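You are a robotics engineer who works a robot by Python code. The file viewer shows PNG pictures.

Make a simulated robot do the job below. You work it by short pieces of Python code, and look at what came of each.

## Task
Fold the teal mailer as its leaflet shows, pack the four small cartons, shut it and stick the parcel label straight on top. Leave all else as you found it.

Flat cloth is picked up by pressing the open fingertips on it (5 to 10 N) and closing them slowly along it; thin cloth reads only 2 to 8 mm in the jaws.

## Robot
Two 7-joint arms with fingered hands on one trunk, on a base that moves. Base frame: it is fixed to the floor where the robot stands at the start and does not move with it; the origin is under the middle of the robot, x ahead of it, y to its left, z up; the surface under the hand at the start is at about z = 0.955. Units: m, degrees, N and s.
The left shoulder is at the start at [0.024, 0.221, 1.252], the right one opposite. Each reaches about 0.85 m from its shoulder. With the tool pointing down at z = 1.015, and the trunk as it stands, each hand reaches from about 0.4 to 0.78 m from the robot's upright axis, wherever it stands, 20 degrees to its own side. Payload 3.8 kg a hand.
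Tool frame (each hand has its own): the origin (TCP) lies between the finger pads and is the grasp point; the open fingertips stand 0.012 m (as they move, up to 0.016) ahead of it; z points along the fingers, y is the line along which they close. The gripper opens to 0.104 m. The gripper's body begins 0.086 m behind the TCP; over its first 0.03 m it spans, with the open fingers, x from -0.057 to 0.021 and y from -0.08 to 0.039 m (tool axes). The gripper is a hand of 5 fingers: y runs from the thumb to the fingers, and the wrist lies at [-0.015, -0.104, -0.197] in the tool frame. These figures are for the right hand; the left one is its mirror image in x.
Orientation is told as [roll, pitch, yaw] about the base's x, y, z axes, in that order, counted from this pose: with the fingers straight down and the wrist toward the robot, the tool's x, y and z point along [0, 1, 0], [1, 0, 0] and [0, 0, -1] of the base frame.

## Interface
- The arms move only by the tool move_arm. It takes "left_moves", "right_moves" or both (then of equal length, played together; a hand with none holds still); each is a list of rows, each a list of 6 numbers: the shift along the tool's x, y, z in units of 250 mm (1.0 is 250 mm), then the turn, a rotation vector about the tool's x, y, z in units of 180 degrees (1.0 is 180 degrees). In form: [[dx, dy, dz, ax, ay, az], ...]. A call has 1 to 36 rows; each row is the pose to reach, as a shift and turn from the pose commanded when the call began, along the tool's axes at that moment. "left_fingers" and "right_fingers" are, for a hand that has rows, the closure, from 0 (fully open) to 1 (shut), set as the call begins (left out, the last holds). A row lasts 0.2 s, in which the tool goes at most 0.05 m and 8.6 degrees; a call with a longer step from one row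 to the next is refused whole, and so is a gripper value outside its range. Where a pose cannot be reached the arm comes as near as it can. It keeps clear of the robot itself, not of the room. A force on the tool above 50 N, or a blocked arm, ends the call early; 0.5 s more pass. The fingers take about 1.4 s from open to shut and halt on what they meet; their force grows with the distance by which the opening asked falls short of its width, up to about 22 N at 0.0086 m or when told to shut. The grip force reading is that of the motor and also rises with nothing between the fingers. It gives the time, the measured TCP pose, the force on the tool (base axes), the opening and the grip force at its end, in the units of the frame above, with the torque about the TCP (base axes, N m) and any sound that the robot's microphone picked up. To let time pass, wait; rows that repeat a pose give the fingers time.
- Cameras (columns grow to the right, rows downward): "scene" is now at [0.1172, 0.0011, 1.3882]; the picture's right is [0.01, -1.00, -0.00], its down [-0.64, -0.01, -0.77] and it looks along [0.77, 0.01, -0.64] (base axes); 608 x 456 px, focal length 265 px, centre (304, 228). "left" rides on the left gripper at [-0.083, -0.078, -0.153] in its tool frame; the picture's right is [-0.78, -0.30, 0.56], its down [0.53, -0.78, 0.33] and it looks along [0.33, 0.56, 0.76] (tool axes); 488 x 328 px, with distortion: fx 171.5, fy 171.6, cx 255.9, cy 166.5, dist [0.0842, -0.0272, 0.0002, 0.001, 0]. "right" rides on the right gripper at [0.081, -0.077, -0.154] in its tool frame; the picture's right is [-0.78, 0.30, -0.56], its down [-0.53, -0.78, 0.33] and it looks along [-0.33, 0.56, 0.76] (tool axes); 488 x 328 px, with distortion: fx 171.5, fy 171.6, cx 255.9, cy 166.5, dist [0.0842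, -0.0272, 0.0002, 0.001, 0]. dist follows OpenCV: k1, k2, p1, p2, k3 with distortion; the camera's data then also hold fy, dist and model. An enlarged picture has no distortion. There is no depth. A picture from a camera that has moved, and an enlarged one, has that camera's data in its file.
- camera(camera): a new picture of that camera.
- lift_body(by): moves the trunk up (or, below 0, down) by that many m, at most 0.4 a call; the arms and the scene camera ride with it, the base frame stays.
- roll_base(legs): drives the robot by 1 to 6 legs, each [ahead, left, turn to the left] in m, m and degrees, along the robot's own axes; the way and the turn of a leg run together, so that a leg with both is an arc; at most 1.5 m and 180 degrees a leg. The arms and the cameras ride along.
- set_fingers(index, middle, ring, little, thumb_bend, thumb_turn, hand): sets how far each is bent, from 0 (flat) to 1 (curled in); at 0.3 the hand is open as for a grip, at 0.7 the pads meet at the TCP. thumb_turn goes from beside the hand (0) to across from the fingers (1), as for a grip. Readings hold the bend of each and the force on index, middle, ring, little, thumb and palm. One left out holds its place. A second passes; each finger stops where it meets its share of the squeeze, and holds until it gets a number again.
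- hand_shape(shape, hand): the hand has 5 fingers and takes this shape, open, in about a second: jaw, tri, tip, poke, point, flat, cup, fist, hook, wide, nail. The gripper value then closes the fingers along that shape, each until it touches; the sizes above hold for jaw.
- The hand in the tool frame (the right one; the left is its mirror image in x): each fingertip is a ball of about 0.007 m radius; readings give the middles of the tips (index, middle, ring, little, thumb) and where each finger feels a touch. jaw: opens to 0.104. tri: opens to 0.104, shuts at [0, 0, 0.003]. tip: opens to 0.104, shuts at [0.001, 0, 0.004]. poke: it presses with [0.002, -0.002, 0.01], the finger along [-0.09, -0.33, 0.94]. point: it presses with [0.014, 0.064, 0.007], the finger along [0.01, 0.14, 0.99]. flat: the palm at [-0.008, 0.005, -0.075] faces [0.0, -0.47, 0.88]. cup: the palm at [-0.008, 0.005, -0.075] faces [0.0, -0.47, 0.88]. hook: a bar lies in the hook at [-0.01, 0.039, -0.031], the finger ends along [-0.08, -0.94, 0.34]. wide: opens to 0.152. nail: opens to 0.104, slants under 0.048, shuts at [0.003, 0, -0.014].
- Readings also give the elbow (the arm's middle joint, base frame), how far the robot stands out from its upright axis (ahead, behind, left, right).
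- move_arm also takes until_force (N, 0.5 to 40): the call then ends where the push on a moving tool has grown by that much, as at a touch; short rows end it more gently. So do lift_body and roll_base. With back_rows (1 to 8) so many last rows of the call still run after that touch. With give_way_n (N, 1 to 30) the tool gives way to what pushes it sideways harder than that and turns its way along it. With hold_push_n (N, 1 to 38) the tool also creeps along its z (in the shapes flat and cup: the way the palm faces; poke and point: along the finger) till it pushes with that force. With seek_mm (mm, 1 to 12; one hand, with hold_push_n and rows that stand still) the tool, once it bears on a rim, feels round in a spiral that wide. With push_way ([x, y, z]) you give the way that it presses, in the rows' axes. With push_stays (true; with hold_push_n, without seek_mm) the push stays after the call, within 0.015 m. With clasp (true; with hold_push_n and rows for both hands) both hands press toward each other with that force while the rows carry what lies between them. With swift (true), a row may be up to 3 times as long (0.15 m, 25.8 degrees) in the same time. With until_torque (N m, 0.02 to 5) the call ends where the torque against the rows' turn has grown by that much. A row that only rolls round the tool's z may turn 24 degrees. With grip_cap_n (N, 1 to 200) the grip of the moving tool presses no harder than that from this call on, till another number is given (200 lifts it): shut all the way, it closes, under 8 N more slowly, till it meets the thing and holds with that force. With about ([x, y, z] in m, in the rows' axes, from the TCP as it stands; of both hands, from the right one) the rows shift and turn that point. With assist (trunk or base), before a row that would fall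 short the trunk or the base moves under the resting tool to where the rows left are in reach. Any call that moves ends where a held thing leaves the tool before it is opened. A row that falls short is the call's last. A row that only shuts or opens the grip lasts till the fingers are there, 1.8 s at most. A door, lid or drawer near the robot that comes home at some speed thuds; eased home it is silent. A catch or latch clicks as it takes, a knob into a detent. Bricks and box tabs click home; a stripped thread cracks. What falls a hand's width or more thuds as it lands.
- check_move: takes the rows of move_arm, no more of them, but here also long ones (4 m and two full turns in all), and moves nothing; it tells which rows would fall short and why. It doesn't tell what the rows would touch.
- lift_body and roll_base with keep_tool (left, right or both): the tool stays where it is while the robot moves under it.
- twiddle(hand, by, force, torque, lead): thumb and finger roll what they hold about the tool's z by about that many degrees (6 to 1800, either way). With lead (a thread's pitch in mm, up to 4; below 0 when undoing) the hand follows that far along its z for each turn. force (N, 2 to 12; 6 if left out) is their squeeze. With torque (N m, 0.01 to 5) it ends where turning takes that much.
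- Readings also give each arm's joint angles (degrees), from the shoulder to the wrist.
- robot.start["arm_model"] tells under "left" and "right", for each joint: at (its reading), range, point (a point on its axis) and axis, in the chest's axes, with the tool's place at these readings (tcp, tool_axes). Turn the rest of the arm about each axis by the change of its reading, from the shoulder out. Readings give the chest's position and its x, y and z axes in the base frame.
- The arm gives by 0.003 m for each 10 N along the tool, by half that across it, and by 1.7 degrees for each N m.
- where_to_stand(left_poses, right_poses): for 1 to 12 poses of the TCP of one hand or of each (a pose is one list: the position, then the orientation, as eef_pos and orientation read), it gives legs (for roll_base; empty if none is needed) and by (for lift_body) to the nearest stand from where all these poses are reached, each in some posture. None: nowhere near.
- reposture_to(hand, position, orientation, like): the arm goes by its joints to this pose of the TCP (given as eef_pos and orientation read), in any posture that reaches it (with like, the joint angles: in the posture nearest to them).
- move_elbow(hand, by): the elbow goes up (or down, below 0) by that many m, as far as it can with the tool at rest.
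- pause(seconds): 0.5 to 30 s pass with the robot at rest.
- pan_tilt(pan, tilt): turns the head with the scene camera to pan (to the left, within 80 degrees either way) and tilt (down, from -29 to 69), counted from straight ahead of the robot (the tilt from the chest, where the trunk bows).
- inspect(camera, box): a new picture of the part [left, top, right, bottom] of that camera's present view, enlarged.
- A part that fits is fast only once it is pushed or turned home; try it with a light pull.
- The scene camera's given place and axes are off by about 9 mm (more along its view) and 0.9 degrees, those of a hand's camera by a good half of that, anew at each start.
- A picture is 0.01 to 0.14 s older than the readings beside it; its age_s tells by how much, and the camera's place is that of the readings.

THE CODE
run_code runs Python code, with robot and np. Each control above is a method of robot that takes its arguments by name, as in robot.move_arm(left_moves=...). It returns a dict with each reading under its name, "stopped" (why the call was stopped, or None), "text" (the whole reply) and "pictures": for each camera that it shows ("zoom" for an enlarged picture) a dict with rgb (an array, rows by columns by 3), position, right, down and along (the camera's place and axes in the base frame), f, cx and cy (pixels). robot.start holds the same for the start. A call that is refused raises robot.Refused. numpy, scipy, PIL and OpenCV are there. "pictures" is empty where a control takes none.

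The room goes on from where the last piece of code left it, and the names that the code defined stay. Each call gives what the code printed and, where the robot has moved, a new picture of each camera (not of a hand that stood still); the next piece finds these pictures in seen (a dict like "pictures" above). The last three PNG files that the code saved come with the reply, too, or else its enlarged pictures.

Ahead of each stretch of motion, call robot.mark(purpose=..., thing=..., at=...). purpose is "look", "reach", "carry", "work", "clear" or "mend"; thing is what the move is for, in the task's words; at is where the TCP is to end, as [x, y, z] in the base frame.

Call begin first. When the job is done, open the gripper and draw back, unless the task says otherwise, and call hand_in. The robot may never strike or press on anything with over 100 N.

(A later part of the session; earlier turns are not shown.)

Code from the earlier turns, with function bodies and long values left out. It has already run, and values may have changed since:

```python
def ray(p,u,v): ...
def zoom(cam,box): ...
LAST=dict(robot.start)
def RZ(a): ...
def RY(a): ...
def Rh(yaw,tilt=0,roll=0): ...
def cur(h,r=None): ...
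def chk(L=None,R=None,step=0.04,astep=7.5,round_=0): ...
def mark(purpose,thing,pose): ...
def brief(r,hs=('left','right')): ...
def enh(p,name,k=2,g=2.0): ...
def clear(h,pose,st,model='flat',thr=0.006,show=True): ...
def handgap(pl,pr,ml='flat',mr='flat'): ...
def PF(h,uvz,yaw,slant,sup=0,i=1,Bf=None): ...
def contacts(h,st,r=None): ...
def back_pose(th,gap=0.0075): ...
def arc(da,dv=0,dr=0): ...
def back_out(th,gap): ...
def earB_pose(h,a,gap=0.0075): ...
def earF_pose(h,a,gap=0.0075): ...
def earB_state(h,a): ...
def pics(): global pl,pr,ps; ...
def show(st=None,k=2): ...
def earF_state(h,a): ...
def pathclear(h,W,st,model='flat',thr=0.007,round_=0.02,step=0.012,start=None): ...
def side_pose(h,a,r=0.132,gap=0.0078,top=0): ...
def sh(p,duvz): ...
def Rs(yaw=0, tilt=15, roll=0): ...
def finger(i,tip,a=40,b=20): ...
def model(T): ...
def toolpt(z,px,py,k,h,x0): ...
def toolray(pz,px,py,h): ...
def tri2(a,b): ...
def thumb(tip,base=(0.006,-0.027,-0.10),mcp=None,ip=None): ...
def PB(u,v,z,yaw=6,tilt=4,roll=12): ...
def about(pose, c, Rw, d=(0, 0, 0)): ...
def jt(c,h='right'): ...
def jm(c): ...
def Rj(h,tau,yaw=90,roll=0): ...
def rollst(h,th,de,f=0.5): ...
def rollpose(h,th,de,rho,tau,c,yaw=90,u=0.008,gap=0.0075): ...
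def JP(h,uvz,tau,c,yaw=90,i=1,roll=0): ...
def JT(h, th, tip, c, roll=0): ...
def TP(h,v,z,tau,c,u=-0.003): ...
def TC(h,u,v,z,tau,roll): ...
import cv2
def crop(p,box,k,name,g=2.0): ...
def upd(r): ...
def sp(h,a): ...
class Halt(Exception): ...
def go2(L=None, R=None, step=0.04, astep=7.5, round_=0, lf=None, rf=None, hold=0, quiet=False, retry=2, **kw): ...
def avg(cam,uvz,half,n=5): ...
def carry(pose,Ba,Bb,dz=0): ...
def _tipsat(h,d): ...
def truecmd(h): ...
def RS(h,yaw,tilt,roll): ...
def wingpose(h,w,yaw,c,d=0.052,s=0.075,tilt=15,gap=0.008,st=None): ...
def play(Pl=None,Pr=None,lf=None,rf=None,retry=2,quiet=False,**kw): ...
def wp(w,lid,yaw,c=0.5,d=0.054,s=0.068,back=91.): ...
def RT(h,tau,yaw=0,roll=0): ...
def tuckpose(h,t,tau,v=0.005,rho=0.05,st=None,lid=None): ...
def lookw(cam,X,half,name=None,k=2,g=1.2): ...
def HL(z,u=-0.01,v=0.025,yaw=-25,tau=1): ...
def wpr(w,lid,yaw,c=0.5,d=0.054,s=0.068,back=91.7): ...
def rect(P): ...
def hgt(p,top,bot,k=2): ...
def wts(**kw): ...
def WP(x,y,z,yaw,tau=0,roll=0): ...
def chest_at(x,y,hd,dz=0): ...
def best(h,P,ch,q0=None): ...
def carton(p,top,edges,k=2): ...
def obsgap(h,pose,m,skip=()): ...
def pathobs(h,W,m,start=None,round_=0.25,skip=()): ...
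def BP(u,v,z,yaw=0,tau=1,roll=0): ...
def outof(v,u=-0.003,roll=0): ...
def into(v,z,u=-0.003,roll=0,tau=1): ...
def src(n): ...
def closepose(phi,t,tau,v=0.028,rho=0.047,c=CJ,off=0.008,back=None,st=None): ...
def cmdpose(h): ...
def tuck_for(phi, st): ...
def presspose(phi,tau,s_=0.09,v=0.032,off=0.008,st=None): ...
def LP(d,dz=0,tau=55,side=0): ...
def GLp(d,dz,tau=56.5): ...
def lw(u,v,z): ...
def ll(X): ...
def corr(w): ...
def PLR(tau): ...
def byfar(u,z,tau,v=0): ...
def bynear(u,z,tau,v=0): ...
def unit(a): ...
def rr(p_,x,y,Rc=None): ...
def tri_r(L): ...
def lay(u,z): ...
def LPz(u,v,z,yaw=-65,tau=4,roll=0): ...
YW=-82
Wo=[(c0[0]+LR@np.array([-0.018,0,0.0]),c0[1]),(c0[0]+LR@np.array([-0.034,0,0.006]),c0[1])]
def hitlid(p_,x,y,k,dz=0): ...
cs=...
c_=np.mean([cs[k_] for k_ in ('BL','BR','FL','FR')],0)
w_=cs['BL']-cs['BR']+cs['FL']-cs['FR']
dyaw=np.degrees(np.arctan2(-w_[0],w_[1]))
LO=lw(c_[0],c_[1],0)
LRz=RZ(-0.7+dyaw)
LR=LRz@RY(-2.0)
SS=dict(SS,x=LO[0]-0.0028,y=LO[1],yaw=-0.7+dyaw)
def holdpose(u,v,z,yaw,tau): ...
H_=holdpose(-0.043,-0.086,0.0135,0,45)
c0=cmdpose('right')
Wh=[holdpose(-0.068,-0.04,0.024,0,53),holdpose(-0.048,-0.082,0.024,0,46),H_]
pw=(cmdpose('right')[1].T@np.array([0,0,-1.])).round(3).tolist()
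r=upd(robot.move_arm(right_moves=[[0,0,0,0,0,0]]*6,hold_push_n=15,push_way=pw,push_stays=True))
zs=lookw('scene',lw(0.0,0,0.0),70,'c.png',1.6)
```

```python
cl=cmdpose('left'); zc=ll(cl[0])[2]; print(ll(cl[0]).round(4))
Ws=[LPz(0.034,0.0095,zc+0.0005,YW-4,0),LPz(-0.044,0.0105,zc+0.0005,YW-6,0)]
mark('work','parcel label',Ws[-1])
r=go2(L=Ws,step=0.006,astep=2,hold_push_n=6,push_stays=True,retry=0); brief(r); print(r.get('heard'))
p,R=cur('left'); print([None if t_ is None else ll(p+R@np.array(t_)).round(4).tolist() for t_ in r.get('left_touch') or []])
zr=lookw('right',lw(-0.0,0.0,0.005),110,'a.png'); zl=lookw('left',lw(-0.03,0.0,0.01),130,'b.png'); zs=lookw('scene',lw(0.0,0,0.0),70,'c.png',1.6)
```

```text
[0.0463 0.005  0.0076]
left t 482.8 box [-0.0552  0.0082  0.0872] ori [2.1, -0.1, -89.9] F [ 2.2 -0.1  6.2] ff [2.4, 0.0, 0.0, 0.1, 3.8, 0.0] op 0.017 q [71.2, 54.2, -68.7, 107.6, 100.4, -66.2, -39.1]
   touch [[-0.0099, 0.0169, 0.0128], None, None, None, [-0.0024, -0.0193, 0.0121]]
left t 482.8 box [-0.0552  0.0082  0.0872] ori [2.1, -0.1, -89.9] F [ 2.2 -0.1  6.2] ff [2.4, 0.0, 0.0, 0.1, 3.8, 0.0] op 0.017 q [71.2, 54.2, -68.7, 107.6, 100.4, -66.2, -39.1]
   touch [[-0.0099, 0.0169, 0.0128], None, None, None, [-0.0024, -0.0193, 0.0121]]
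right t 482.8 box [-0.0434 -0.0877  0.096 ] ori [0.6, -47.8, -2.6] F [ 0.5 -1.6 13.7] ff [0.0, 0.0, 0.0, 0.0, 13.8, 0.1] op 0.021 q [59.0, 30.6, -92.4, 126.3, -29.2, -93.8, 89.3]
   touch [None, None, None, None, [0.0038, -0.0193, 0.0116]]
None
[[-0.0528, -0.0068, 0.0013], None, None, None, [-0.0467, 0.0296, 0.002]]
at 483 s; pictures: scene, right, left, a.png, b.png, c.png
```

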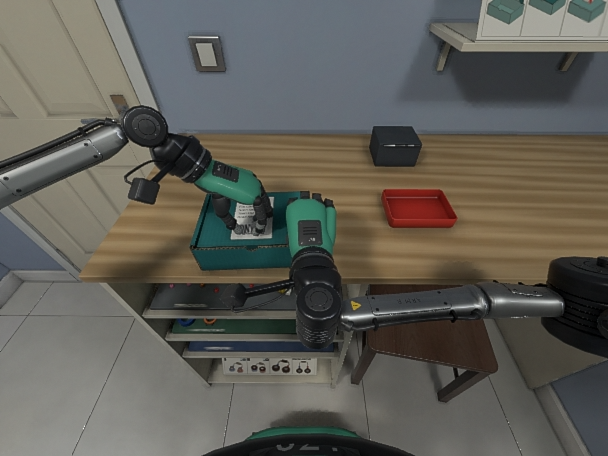

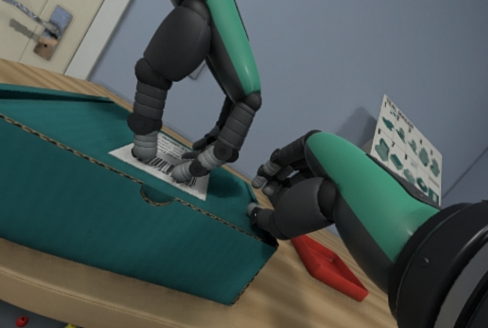

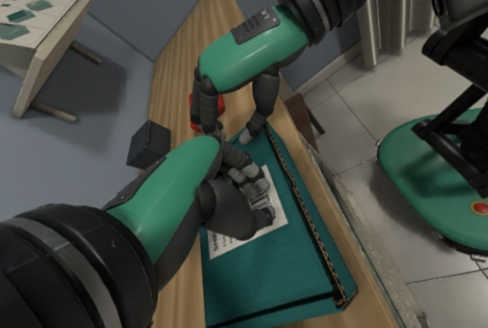

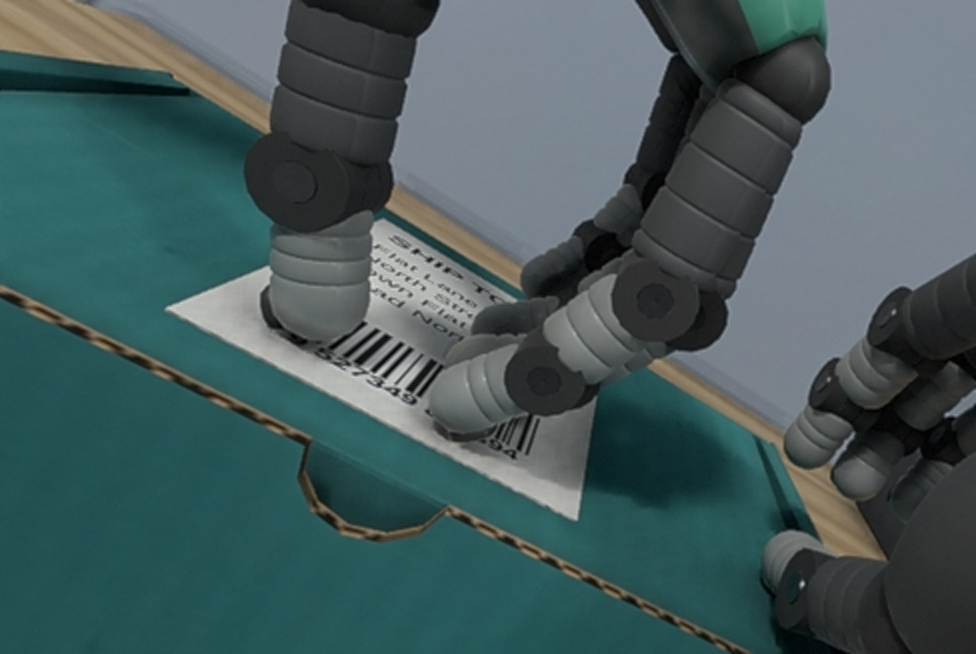

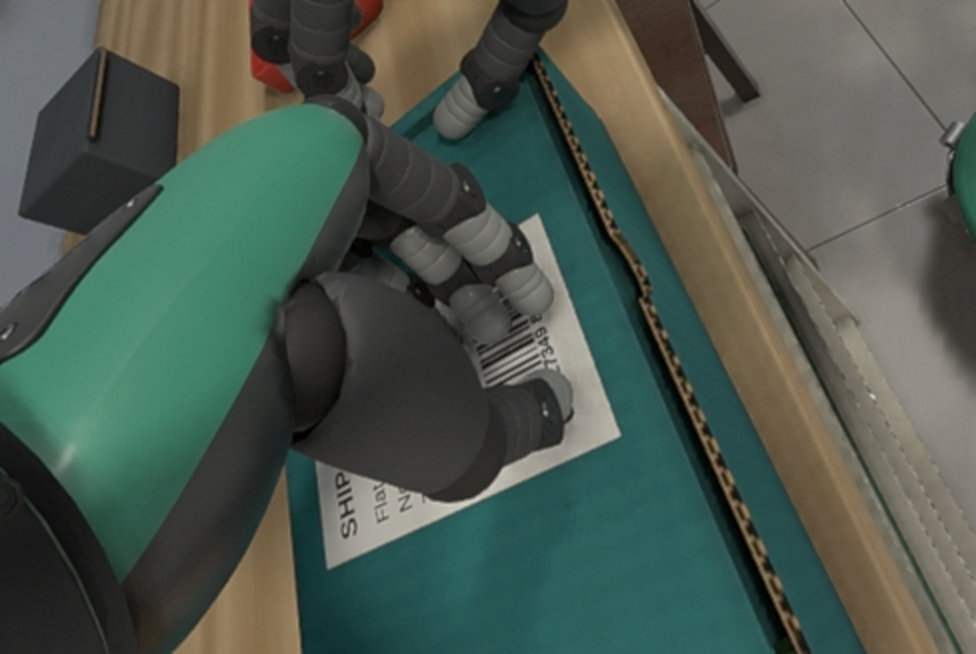

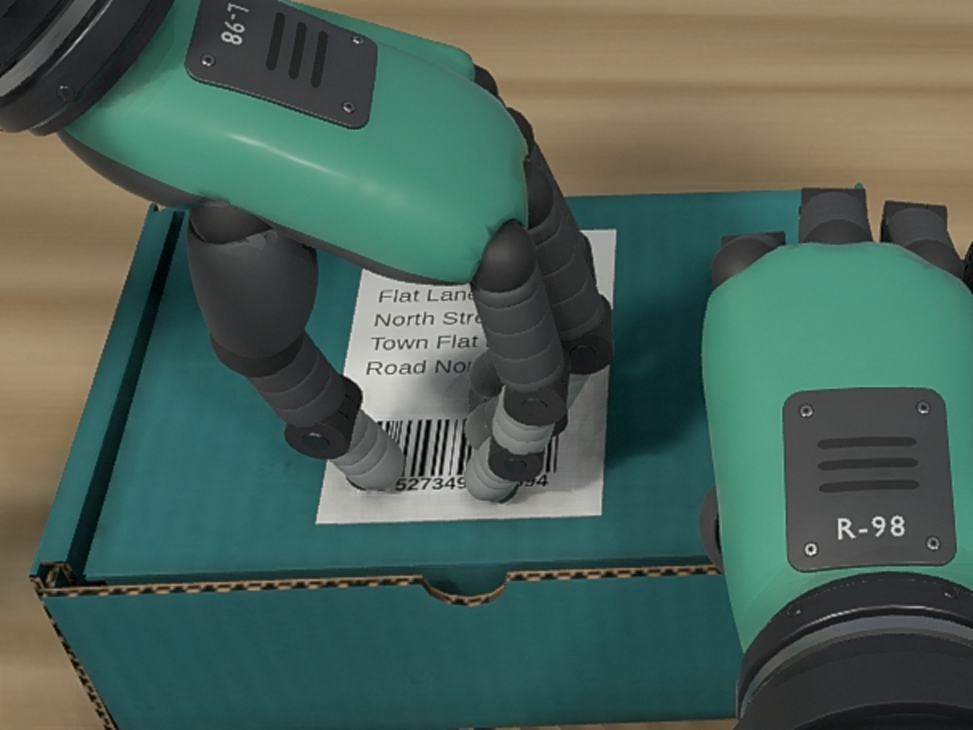

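```python
cl=cmdpose('left'); zc=ll(cl[0])[2]; print(ll(cl[0]).round(4))
Ws=[LPz(-0.046,-0.007,zc,YW-6,-0.3),LPz(-0.03,-0.0075,zc,YW-6,-0.3),LPz(0.054,-0.0075,zc,YW-6,-0.3)]
print([handgap(w_,cur('right'),jm(0.85),jm(0.85)) for w_ in Ws])
mark('work','parcel label',Ws[-1])
r=go2(L=Ws,step=0.007,astep=2,round_=0.2,hold_push_n=7,retry=0); brief(r); print(r.get('heard'))
p,R=cur('left'); print([None if t_ is None else ll(p+R@np.array(t_)).round(4).tolist() for t_ in r.get('left_touch') or []])
zr=lookw('right',lw(-0.0,0.0,0.005),110,'a.png'); zl=lookw('left',lw(0.0,0.0,0.01),130,'b.png'); zs=lookw('scene',lw(0.0,0,0.0),70,'c.png',1.6)
```

```text
[-0.0439  0.0105  0.0105]
[(0.012, 'middle', 'index'), (0.01, 'middle', 'index'), (0.059, 'index', 'index')]
left t 486.8 box [ 0.0392 -0.0094  0.0893] ori [1.9, 0.1, -89.9] F [-2.3  0.3  7.5] ff [2.6, 0.1, 0.1, 0.1, 3.9, 0.0] op 0.0172 q [75.0, 37.4, -67.6, 80.3, 100.5, -72.4, -49.4]
   touch [[-0.0102, 0.0164, 0.0117], None, None, None, [-0.0048, -0.0181, 0.0114]]
left t 486.8 box [ 0.0392 -0.0094  0.0893] ori [1.9, 0.1, -89.9] F [-2.3  0.3  7.5] ff [2.6, 0.1, 0.1, 0.1, 3.9, 0.0] op 0.0172 q [75.0, 37.4, -67.6, 80.3, 100.5, -72.4, -49.4]
   touch [[-0.0102, 0.0164, 0.0117], None, None, None, [-0.0048, -0.0181, 0.0114]]
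right t 486.8 box [-0.0447 -0.0885  0.0942] ori [0.6, -47.8, -2.6] F [-0.2 -0.9 14.5] ff [0.0, 0.1, 0.1, 0.1, 15.3, 0.0] op 0.0189 q [58.8, 30.6, -92.6, 126.1, -29.6, -93.8, 89.5]
   touch [None, None, None, None, [0.0032, -0.0163, 0.0113]]
None
[[0.0412, -0.0241, 0.0012], None, None, None, [0.0453, 0.0106, 0.0016]]
at 487 s; pictures: scene, left, a.png, b.png, c.png
```

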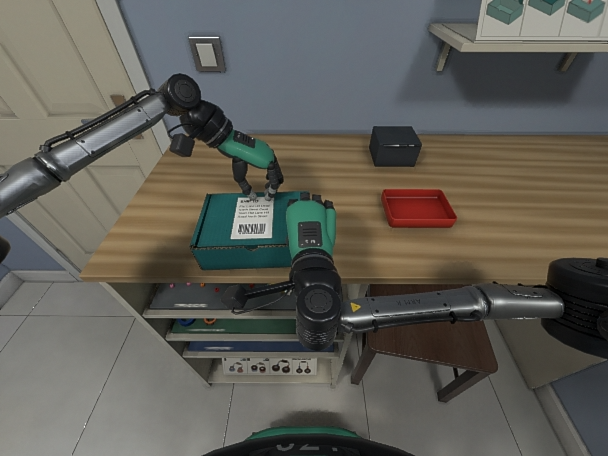

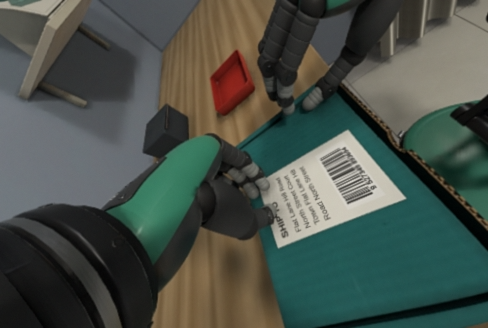

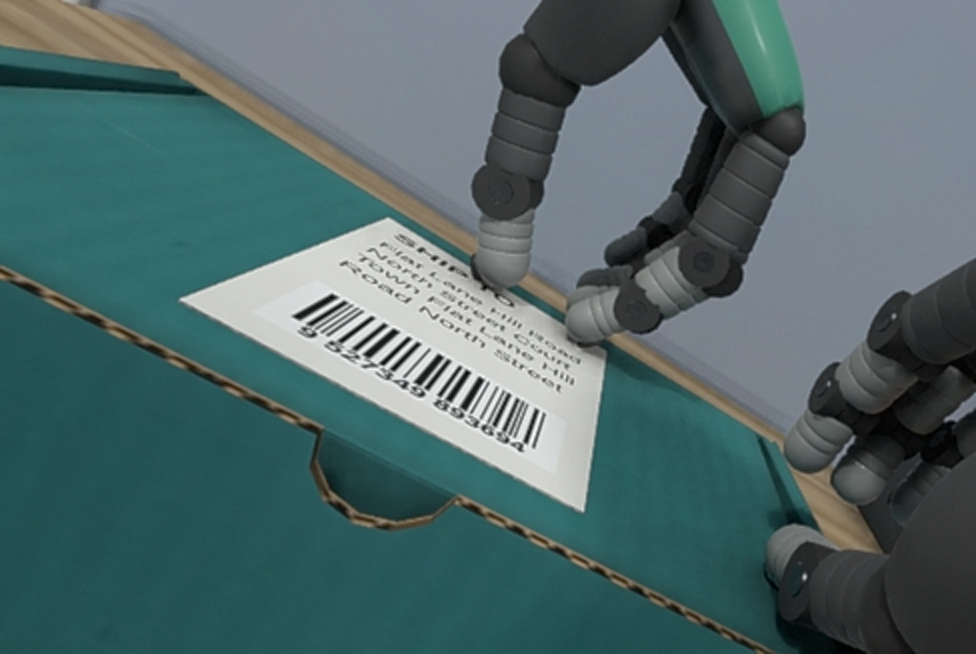

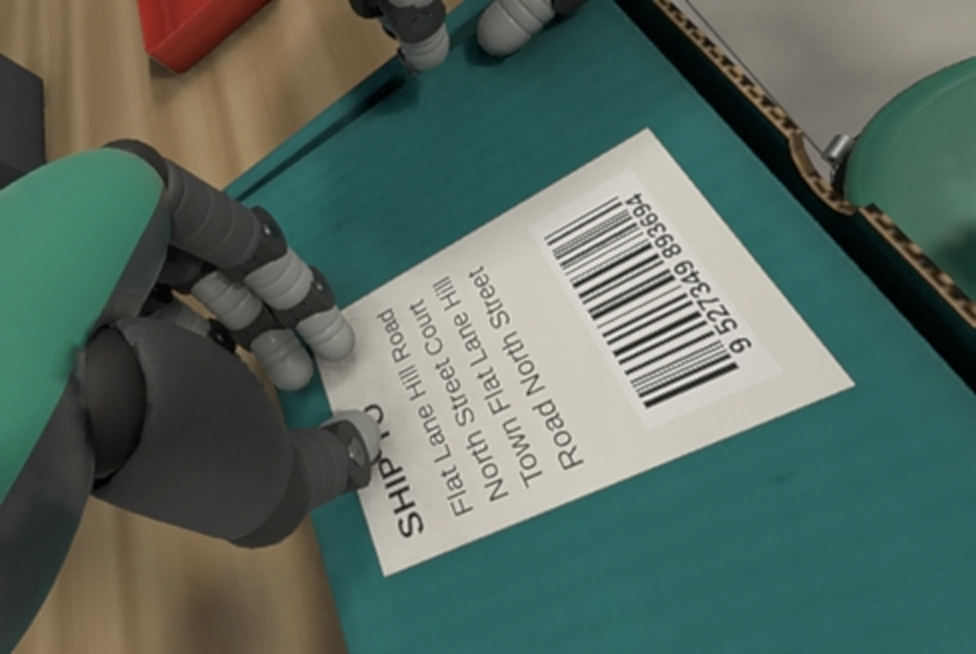

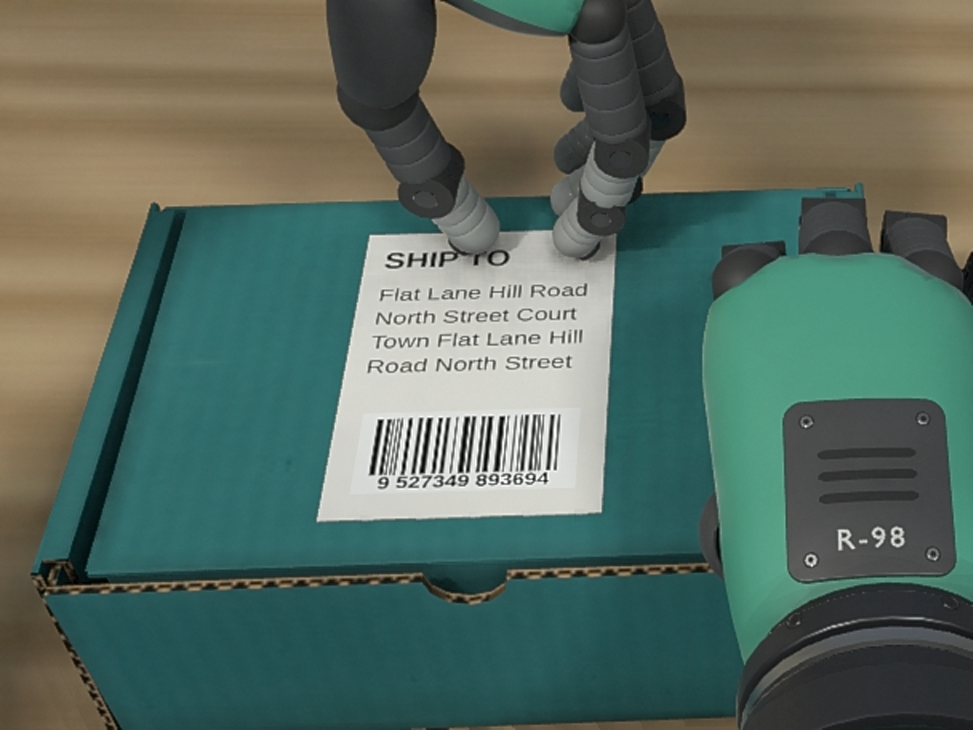

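```python
cl=cmdpose('left'); cr=cmdpose('right')
L1_=(cl[0]+np.array([0,0.004,0.03]),cl[1]); R1_=(cr[0]+np.array([0,-0.004,0.04]),cr[1])
L2_=LPz(-0.02,0.21,0.13,-55,15); R2_=(lw(-0.03,-0.25,0.14),LRz@Rh(5,35,0))
Wl=[(L1_[0]+np.array([-0.005,0.03,0.04]),cl[1]),L2_]; Wr=[(R1_[0]+np.array([0,-0.03,0.04]),cr[1]),R2_]
chk([L1_]+Wl,[R1_]+Wr,round_=0.3); pathobs('right',[R1_]+Wr,jm(0))
mark('clear','mailer',R2_)
r=go2([L1_],[R1_],step=0.015)
r=go2(Wl,Wr,step=0.03,round_=0.3,lf=0,rf=0,hold=1)
zr=lookw('right',lw(0.0,0.0,-0.02),110,'a.png'); zl=lookw('left',lw(0.0,0.0,-0.01),110,'b.png'); zs=lookw('scene',lw(-0.01,0,-0.015),75,'c.png',2)
```

```text
7 rows: right hand would fall short: row 5, 6, 7 (row 5: joint 4 at its end (1 is at the shoulder); short by 0.01 m and 1.0 degrees; the last pose is in reach with the trunk moved by 0.05 m; with assist the robot looks for a place from which the rows are in reach)
left fingertips at the last pose, as now bent (base frame): [[0.415, 0.329, 1.159], [0.429, 0.339, 1.16], [0.442, 0.348, 1.164], [0.455, 0.357, 1.177], [0.403, 0.356, 1.152]]
right fingertips at the last pose, as now bent (base frame): [[0.399, -0.107, 1.174], [0.4, -0.124, 1.174], [0.399, -0.141, 1.177], [0.394, -0.156, 1.189], [0.375, -0.114, 1.159]]
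19 {}
left t 488.5 box [ 0.0409 -0.0064  0.1163] ori [1.9, 0.2, -90.0] F [ 0.7 -0.4  0.2] ff [0.0, 0.1, 0.0, 0.0, 0.1, 0.0] op 0.0155 q [77.2, 37.9, -66.2, 80.9, 101.2, -75.1, -48.0]
right t 488.5 box [-0.045  -0.0913  0.1259] ori [0.2, -47.1, -2.2] F [ 0.2  0.9 -0.5] ff [0.1, 0.1, 0.0, 0.0, 0.0, 0.0] op 0.0171 q [61.6, 31.3, -89.3, 130.1, -24.6, -95.6, 85.8]
  | right hand out of reach, approached as far as the arm can: row 6 (row 6: joint 4 at its end (1 is at the shoulder); short by 0.014 m and 1.0 degrees)
left t 490.4 box [-0.0078  0.1324  0.184 ] ori [3.1, -9.5, -70.9] F [-0.6 -0.   0.2] ff [0.1, 0.0, 0.1, 0.1, 0.0, 0.0] op 0.0962 q [70.8, 70.7, -55.2, 103.3, 112.2, -66.3, -39.5]
right t 490.4 box [-0.0419 -0.1824  0.1885] ori [-0.4, -41.3, 0.7] F [ 0.8 -0.4  0.3] ff [0.1, 0.0, 0.0, 0.0, 0.1, 0.1] op 0.0971 q [66.9, 54.1, -75.4, 143.9, -1.1, -84.3, 80.2]
at 493 s; pictures: scene, right, left, a.png, b.png, c.png
```

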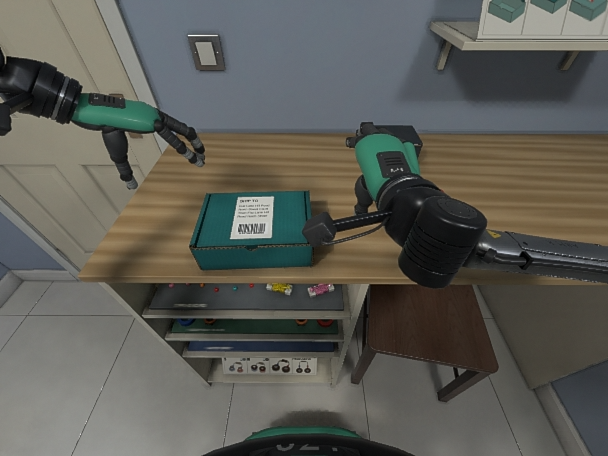

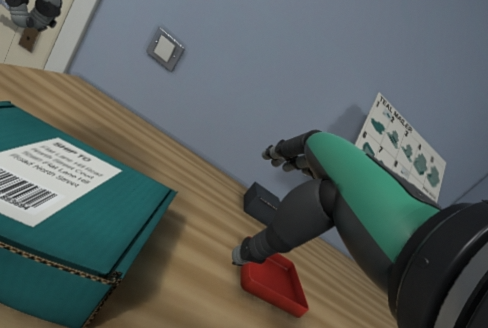

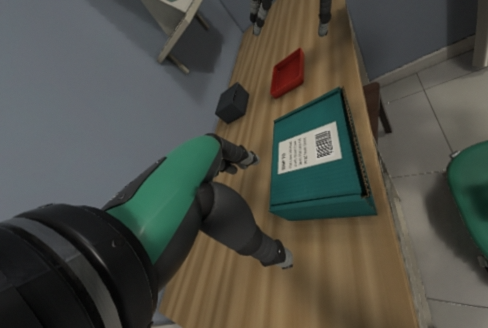

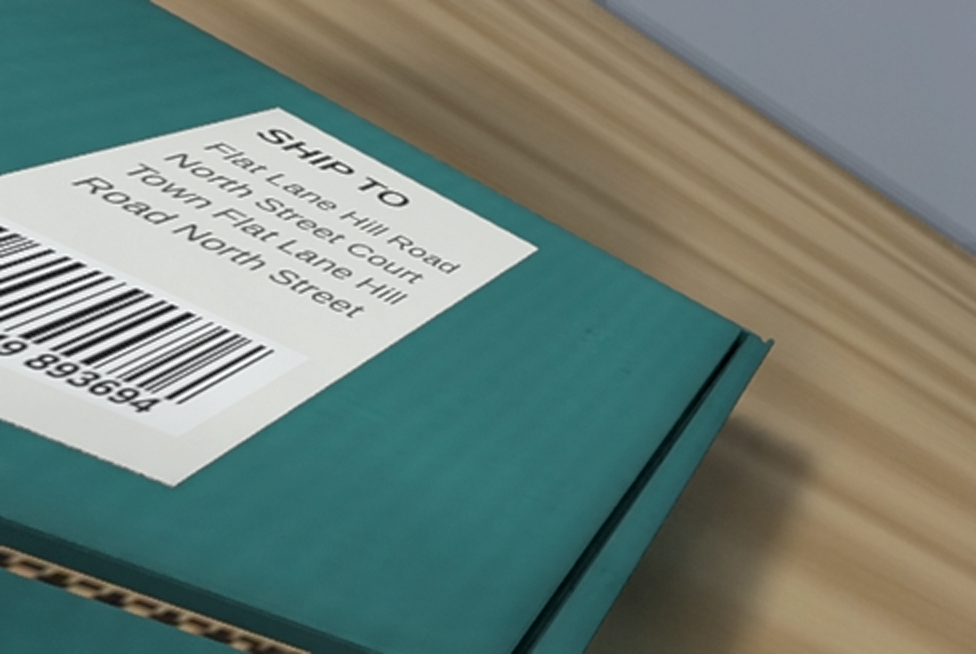

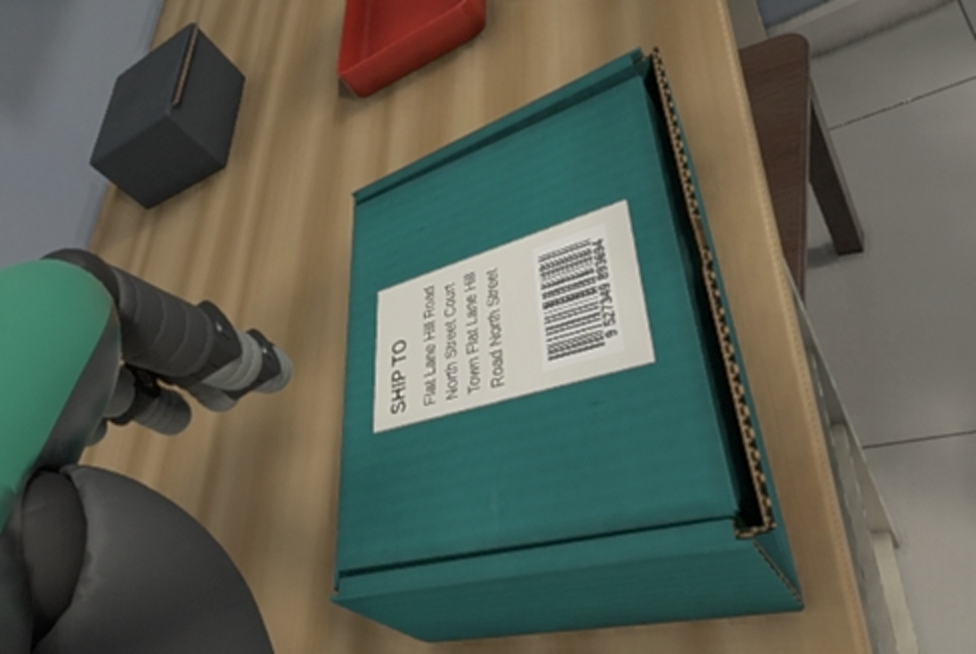

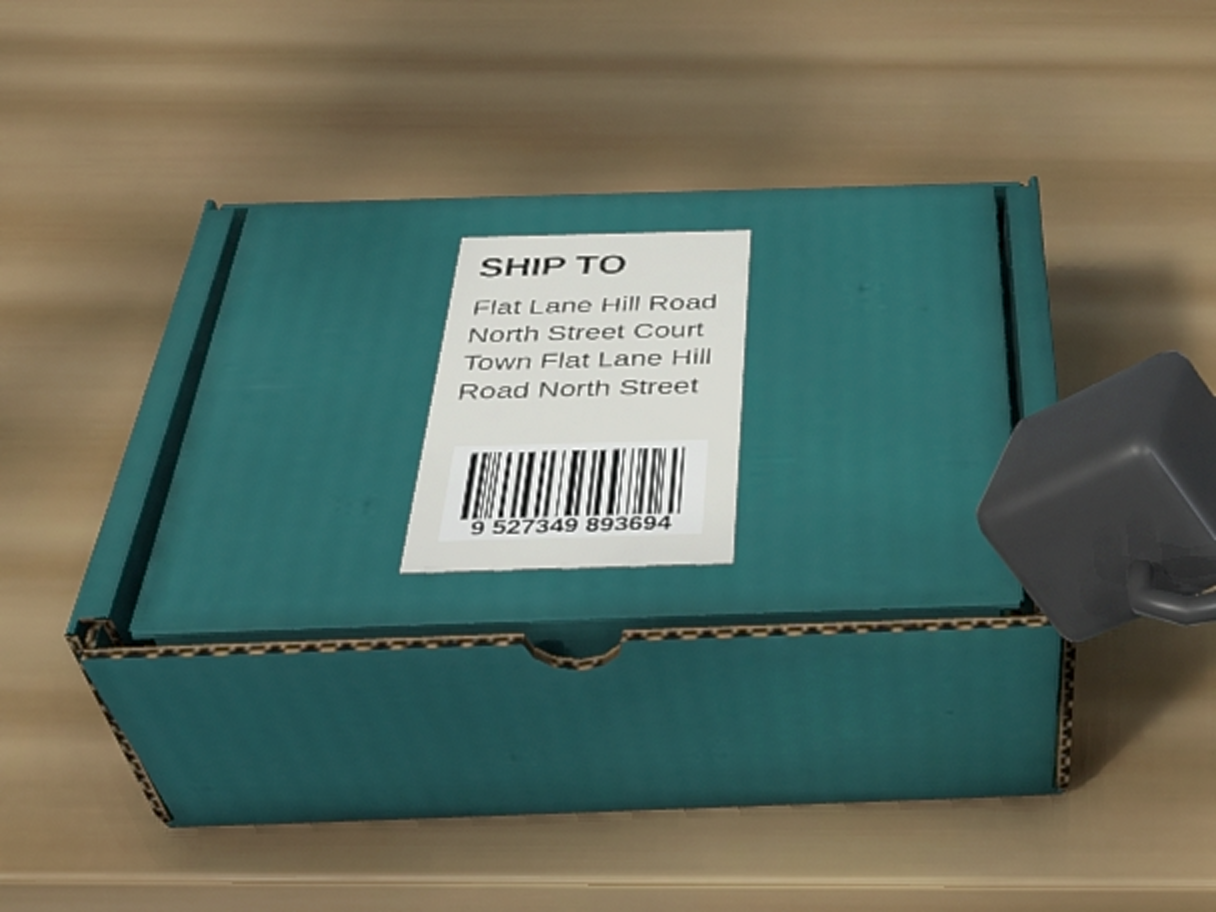

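```python
r=upd(robot.pause(seconds=4)); brief(r); print(r.get('heard'))
Hm=cv2.getPerspectiveTransform(np.float32([(247,208),(994,187),(1020,605),(131,637)]),np.float32([(0.072,0.1),(0.072,-0.1),(-0.072,-0.1),(-0.072,0.1)]))
q_=cv2.perspectiveTransform(np.float32([[(463,237),(751,230),(733,563),(400,573)]]),Hm)[0]; print(q_.round(4),q_.mean(0).round(4))
l_=(q_[0]+q_[1]-q_[2]-q_[3]); print('turn',np.degrees(np.arctan2(l_[1],l_[0])))
zs2=lookw('scene',lw(-0.01,0,-0.015),75,'c.png',2)
print('change since last picture',np.abs(cv2.GaussianBlur(zs2['rgb'].astype(float),(0,0),2)-cv2.GaussianBlur(zs['rgb'].astype(float),(0,0),2))[60:420,20:480].max())
z=zoom('right',[335,90,465,215]); enh(z,'a.png',2,1.0)
zl=lookw('left',lw(-0.06,0.03,-0.01),60,'b.png')
```

```text
left t 499.1 box [-0.0078  0.1328  0.1837] ori [3.1, -9.4, -70.9] F [ 0.8 -0.8  0.4] ff [0.1, 0.1, 0.0, 0.0, 0.0, 0.0] op 0.0962 q [70.8, 70.6, -55.3, 103.1, 112.1, -66.4, -39.6]
right t 499.1 box [-0.0424 -0.182   0.1886] ori [-0.4, -41.3, 0.6] F [0.3 1.  0.1] ff [0.0, 0.0, 0.1, 0.1, 0.1, 0.0] op 0.0971 q [66.9, 54.1, -75.4, 143.9, -1.2, -84.3, 80.3]
None
[[ 0.058   0.0411]
 [ 0.0575 -0.0348]
 [-0.0566 -0.0341]
 [-0.0561  0.0423]] [0.0007 0.0036]
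turn -0.4534494
change since last picture 3.5416721923602665
at 502 s; pictures: scene, c.png, a.png, b.png
```

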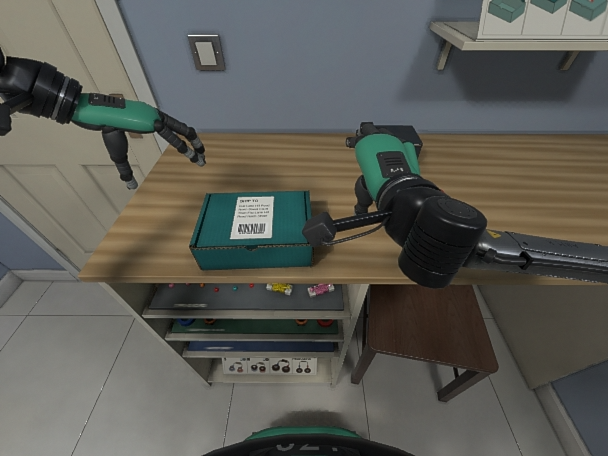

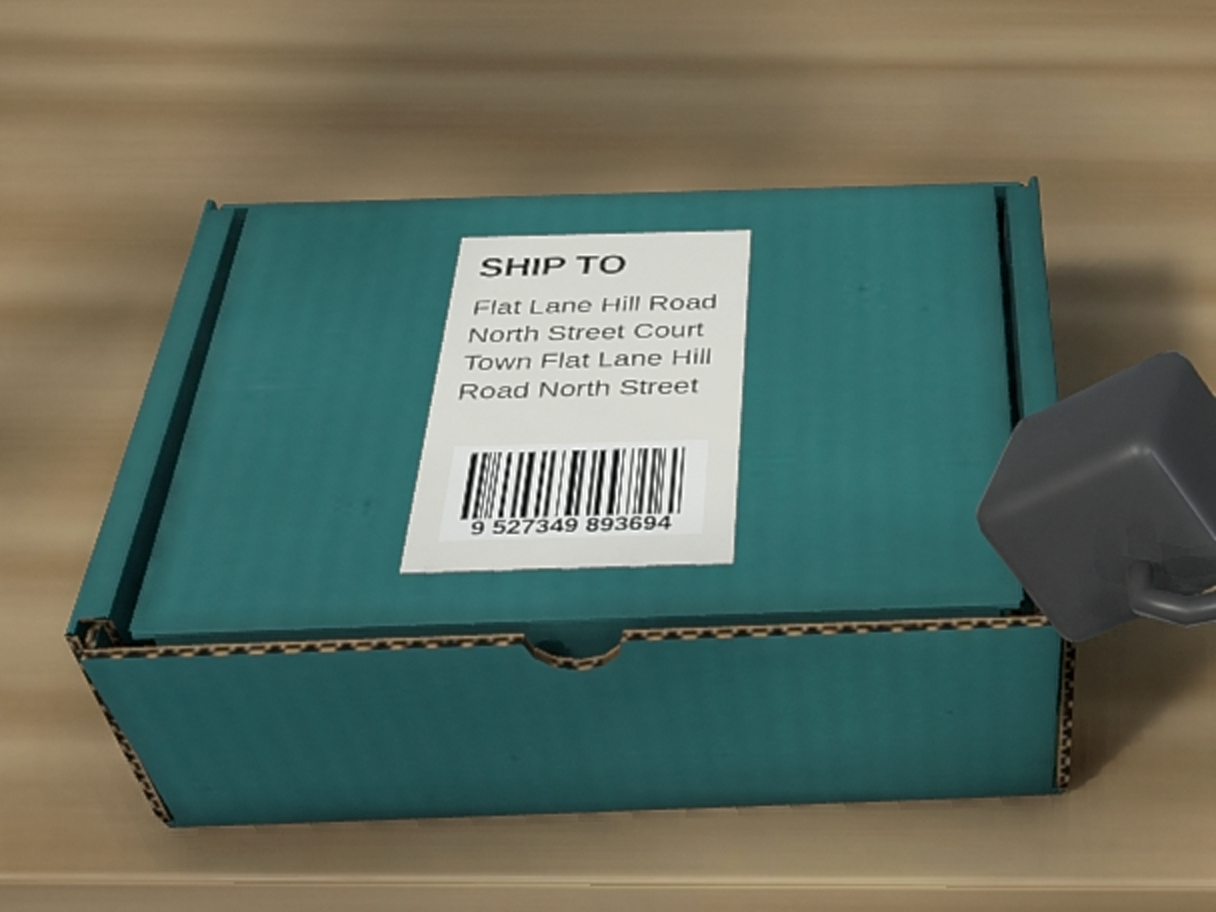

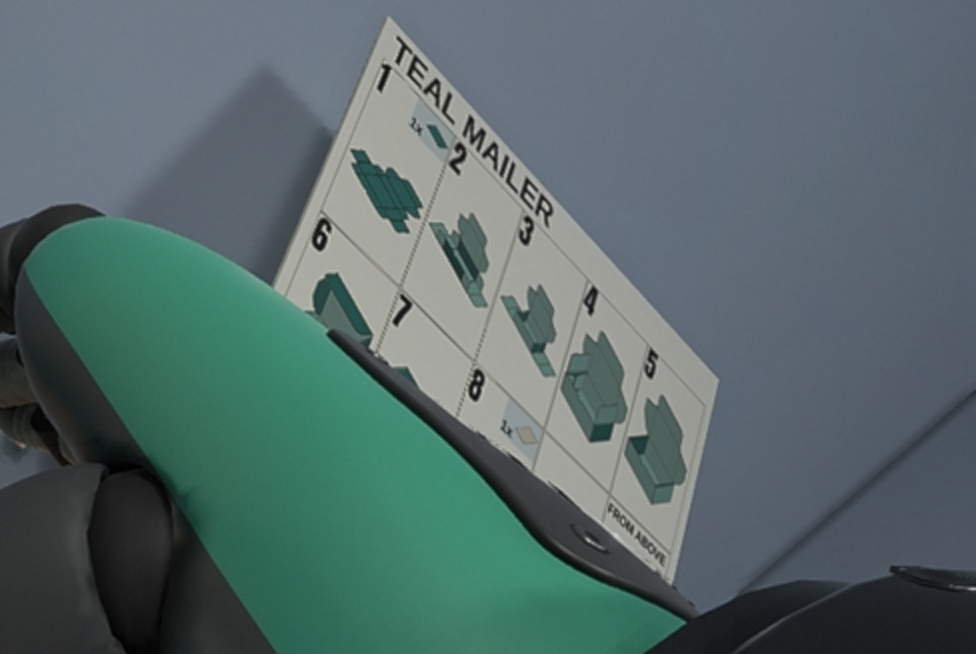

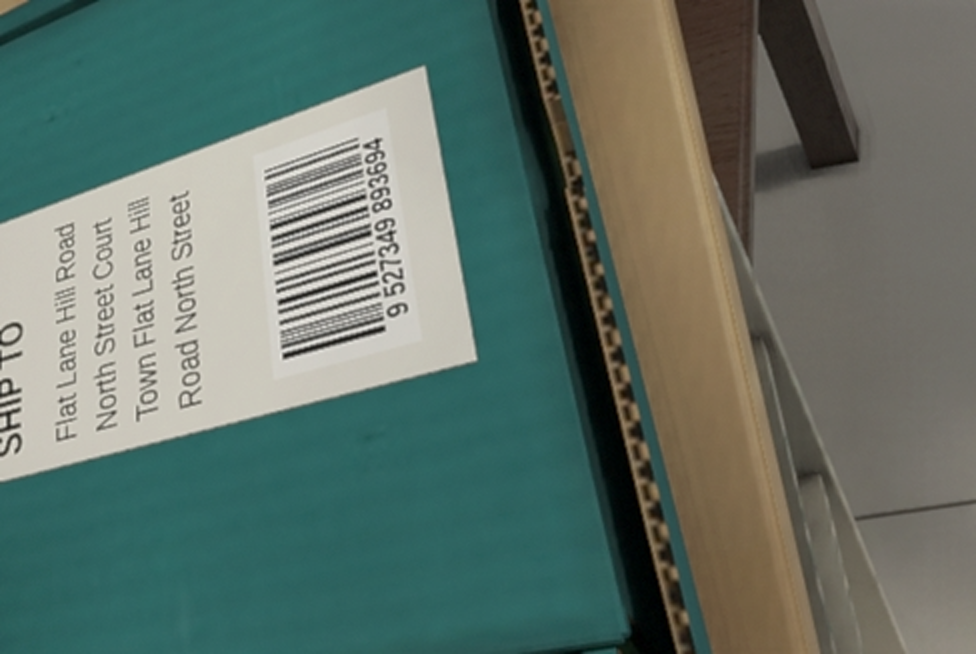

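Request:
hand_in()

```text
Handed in.
```

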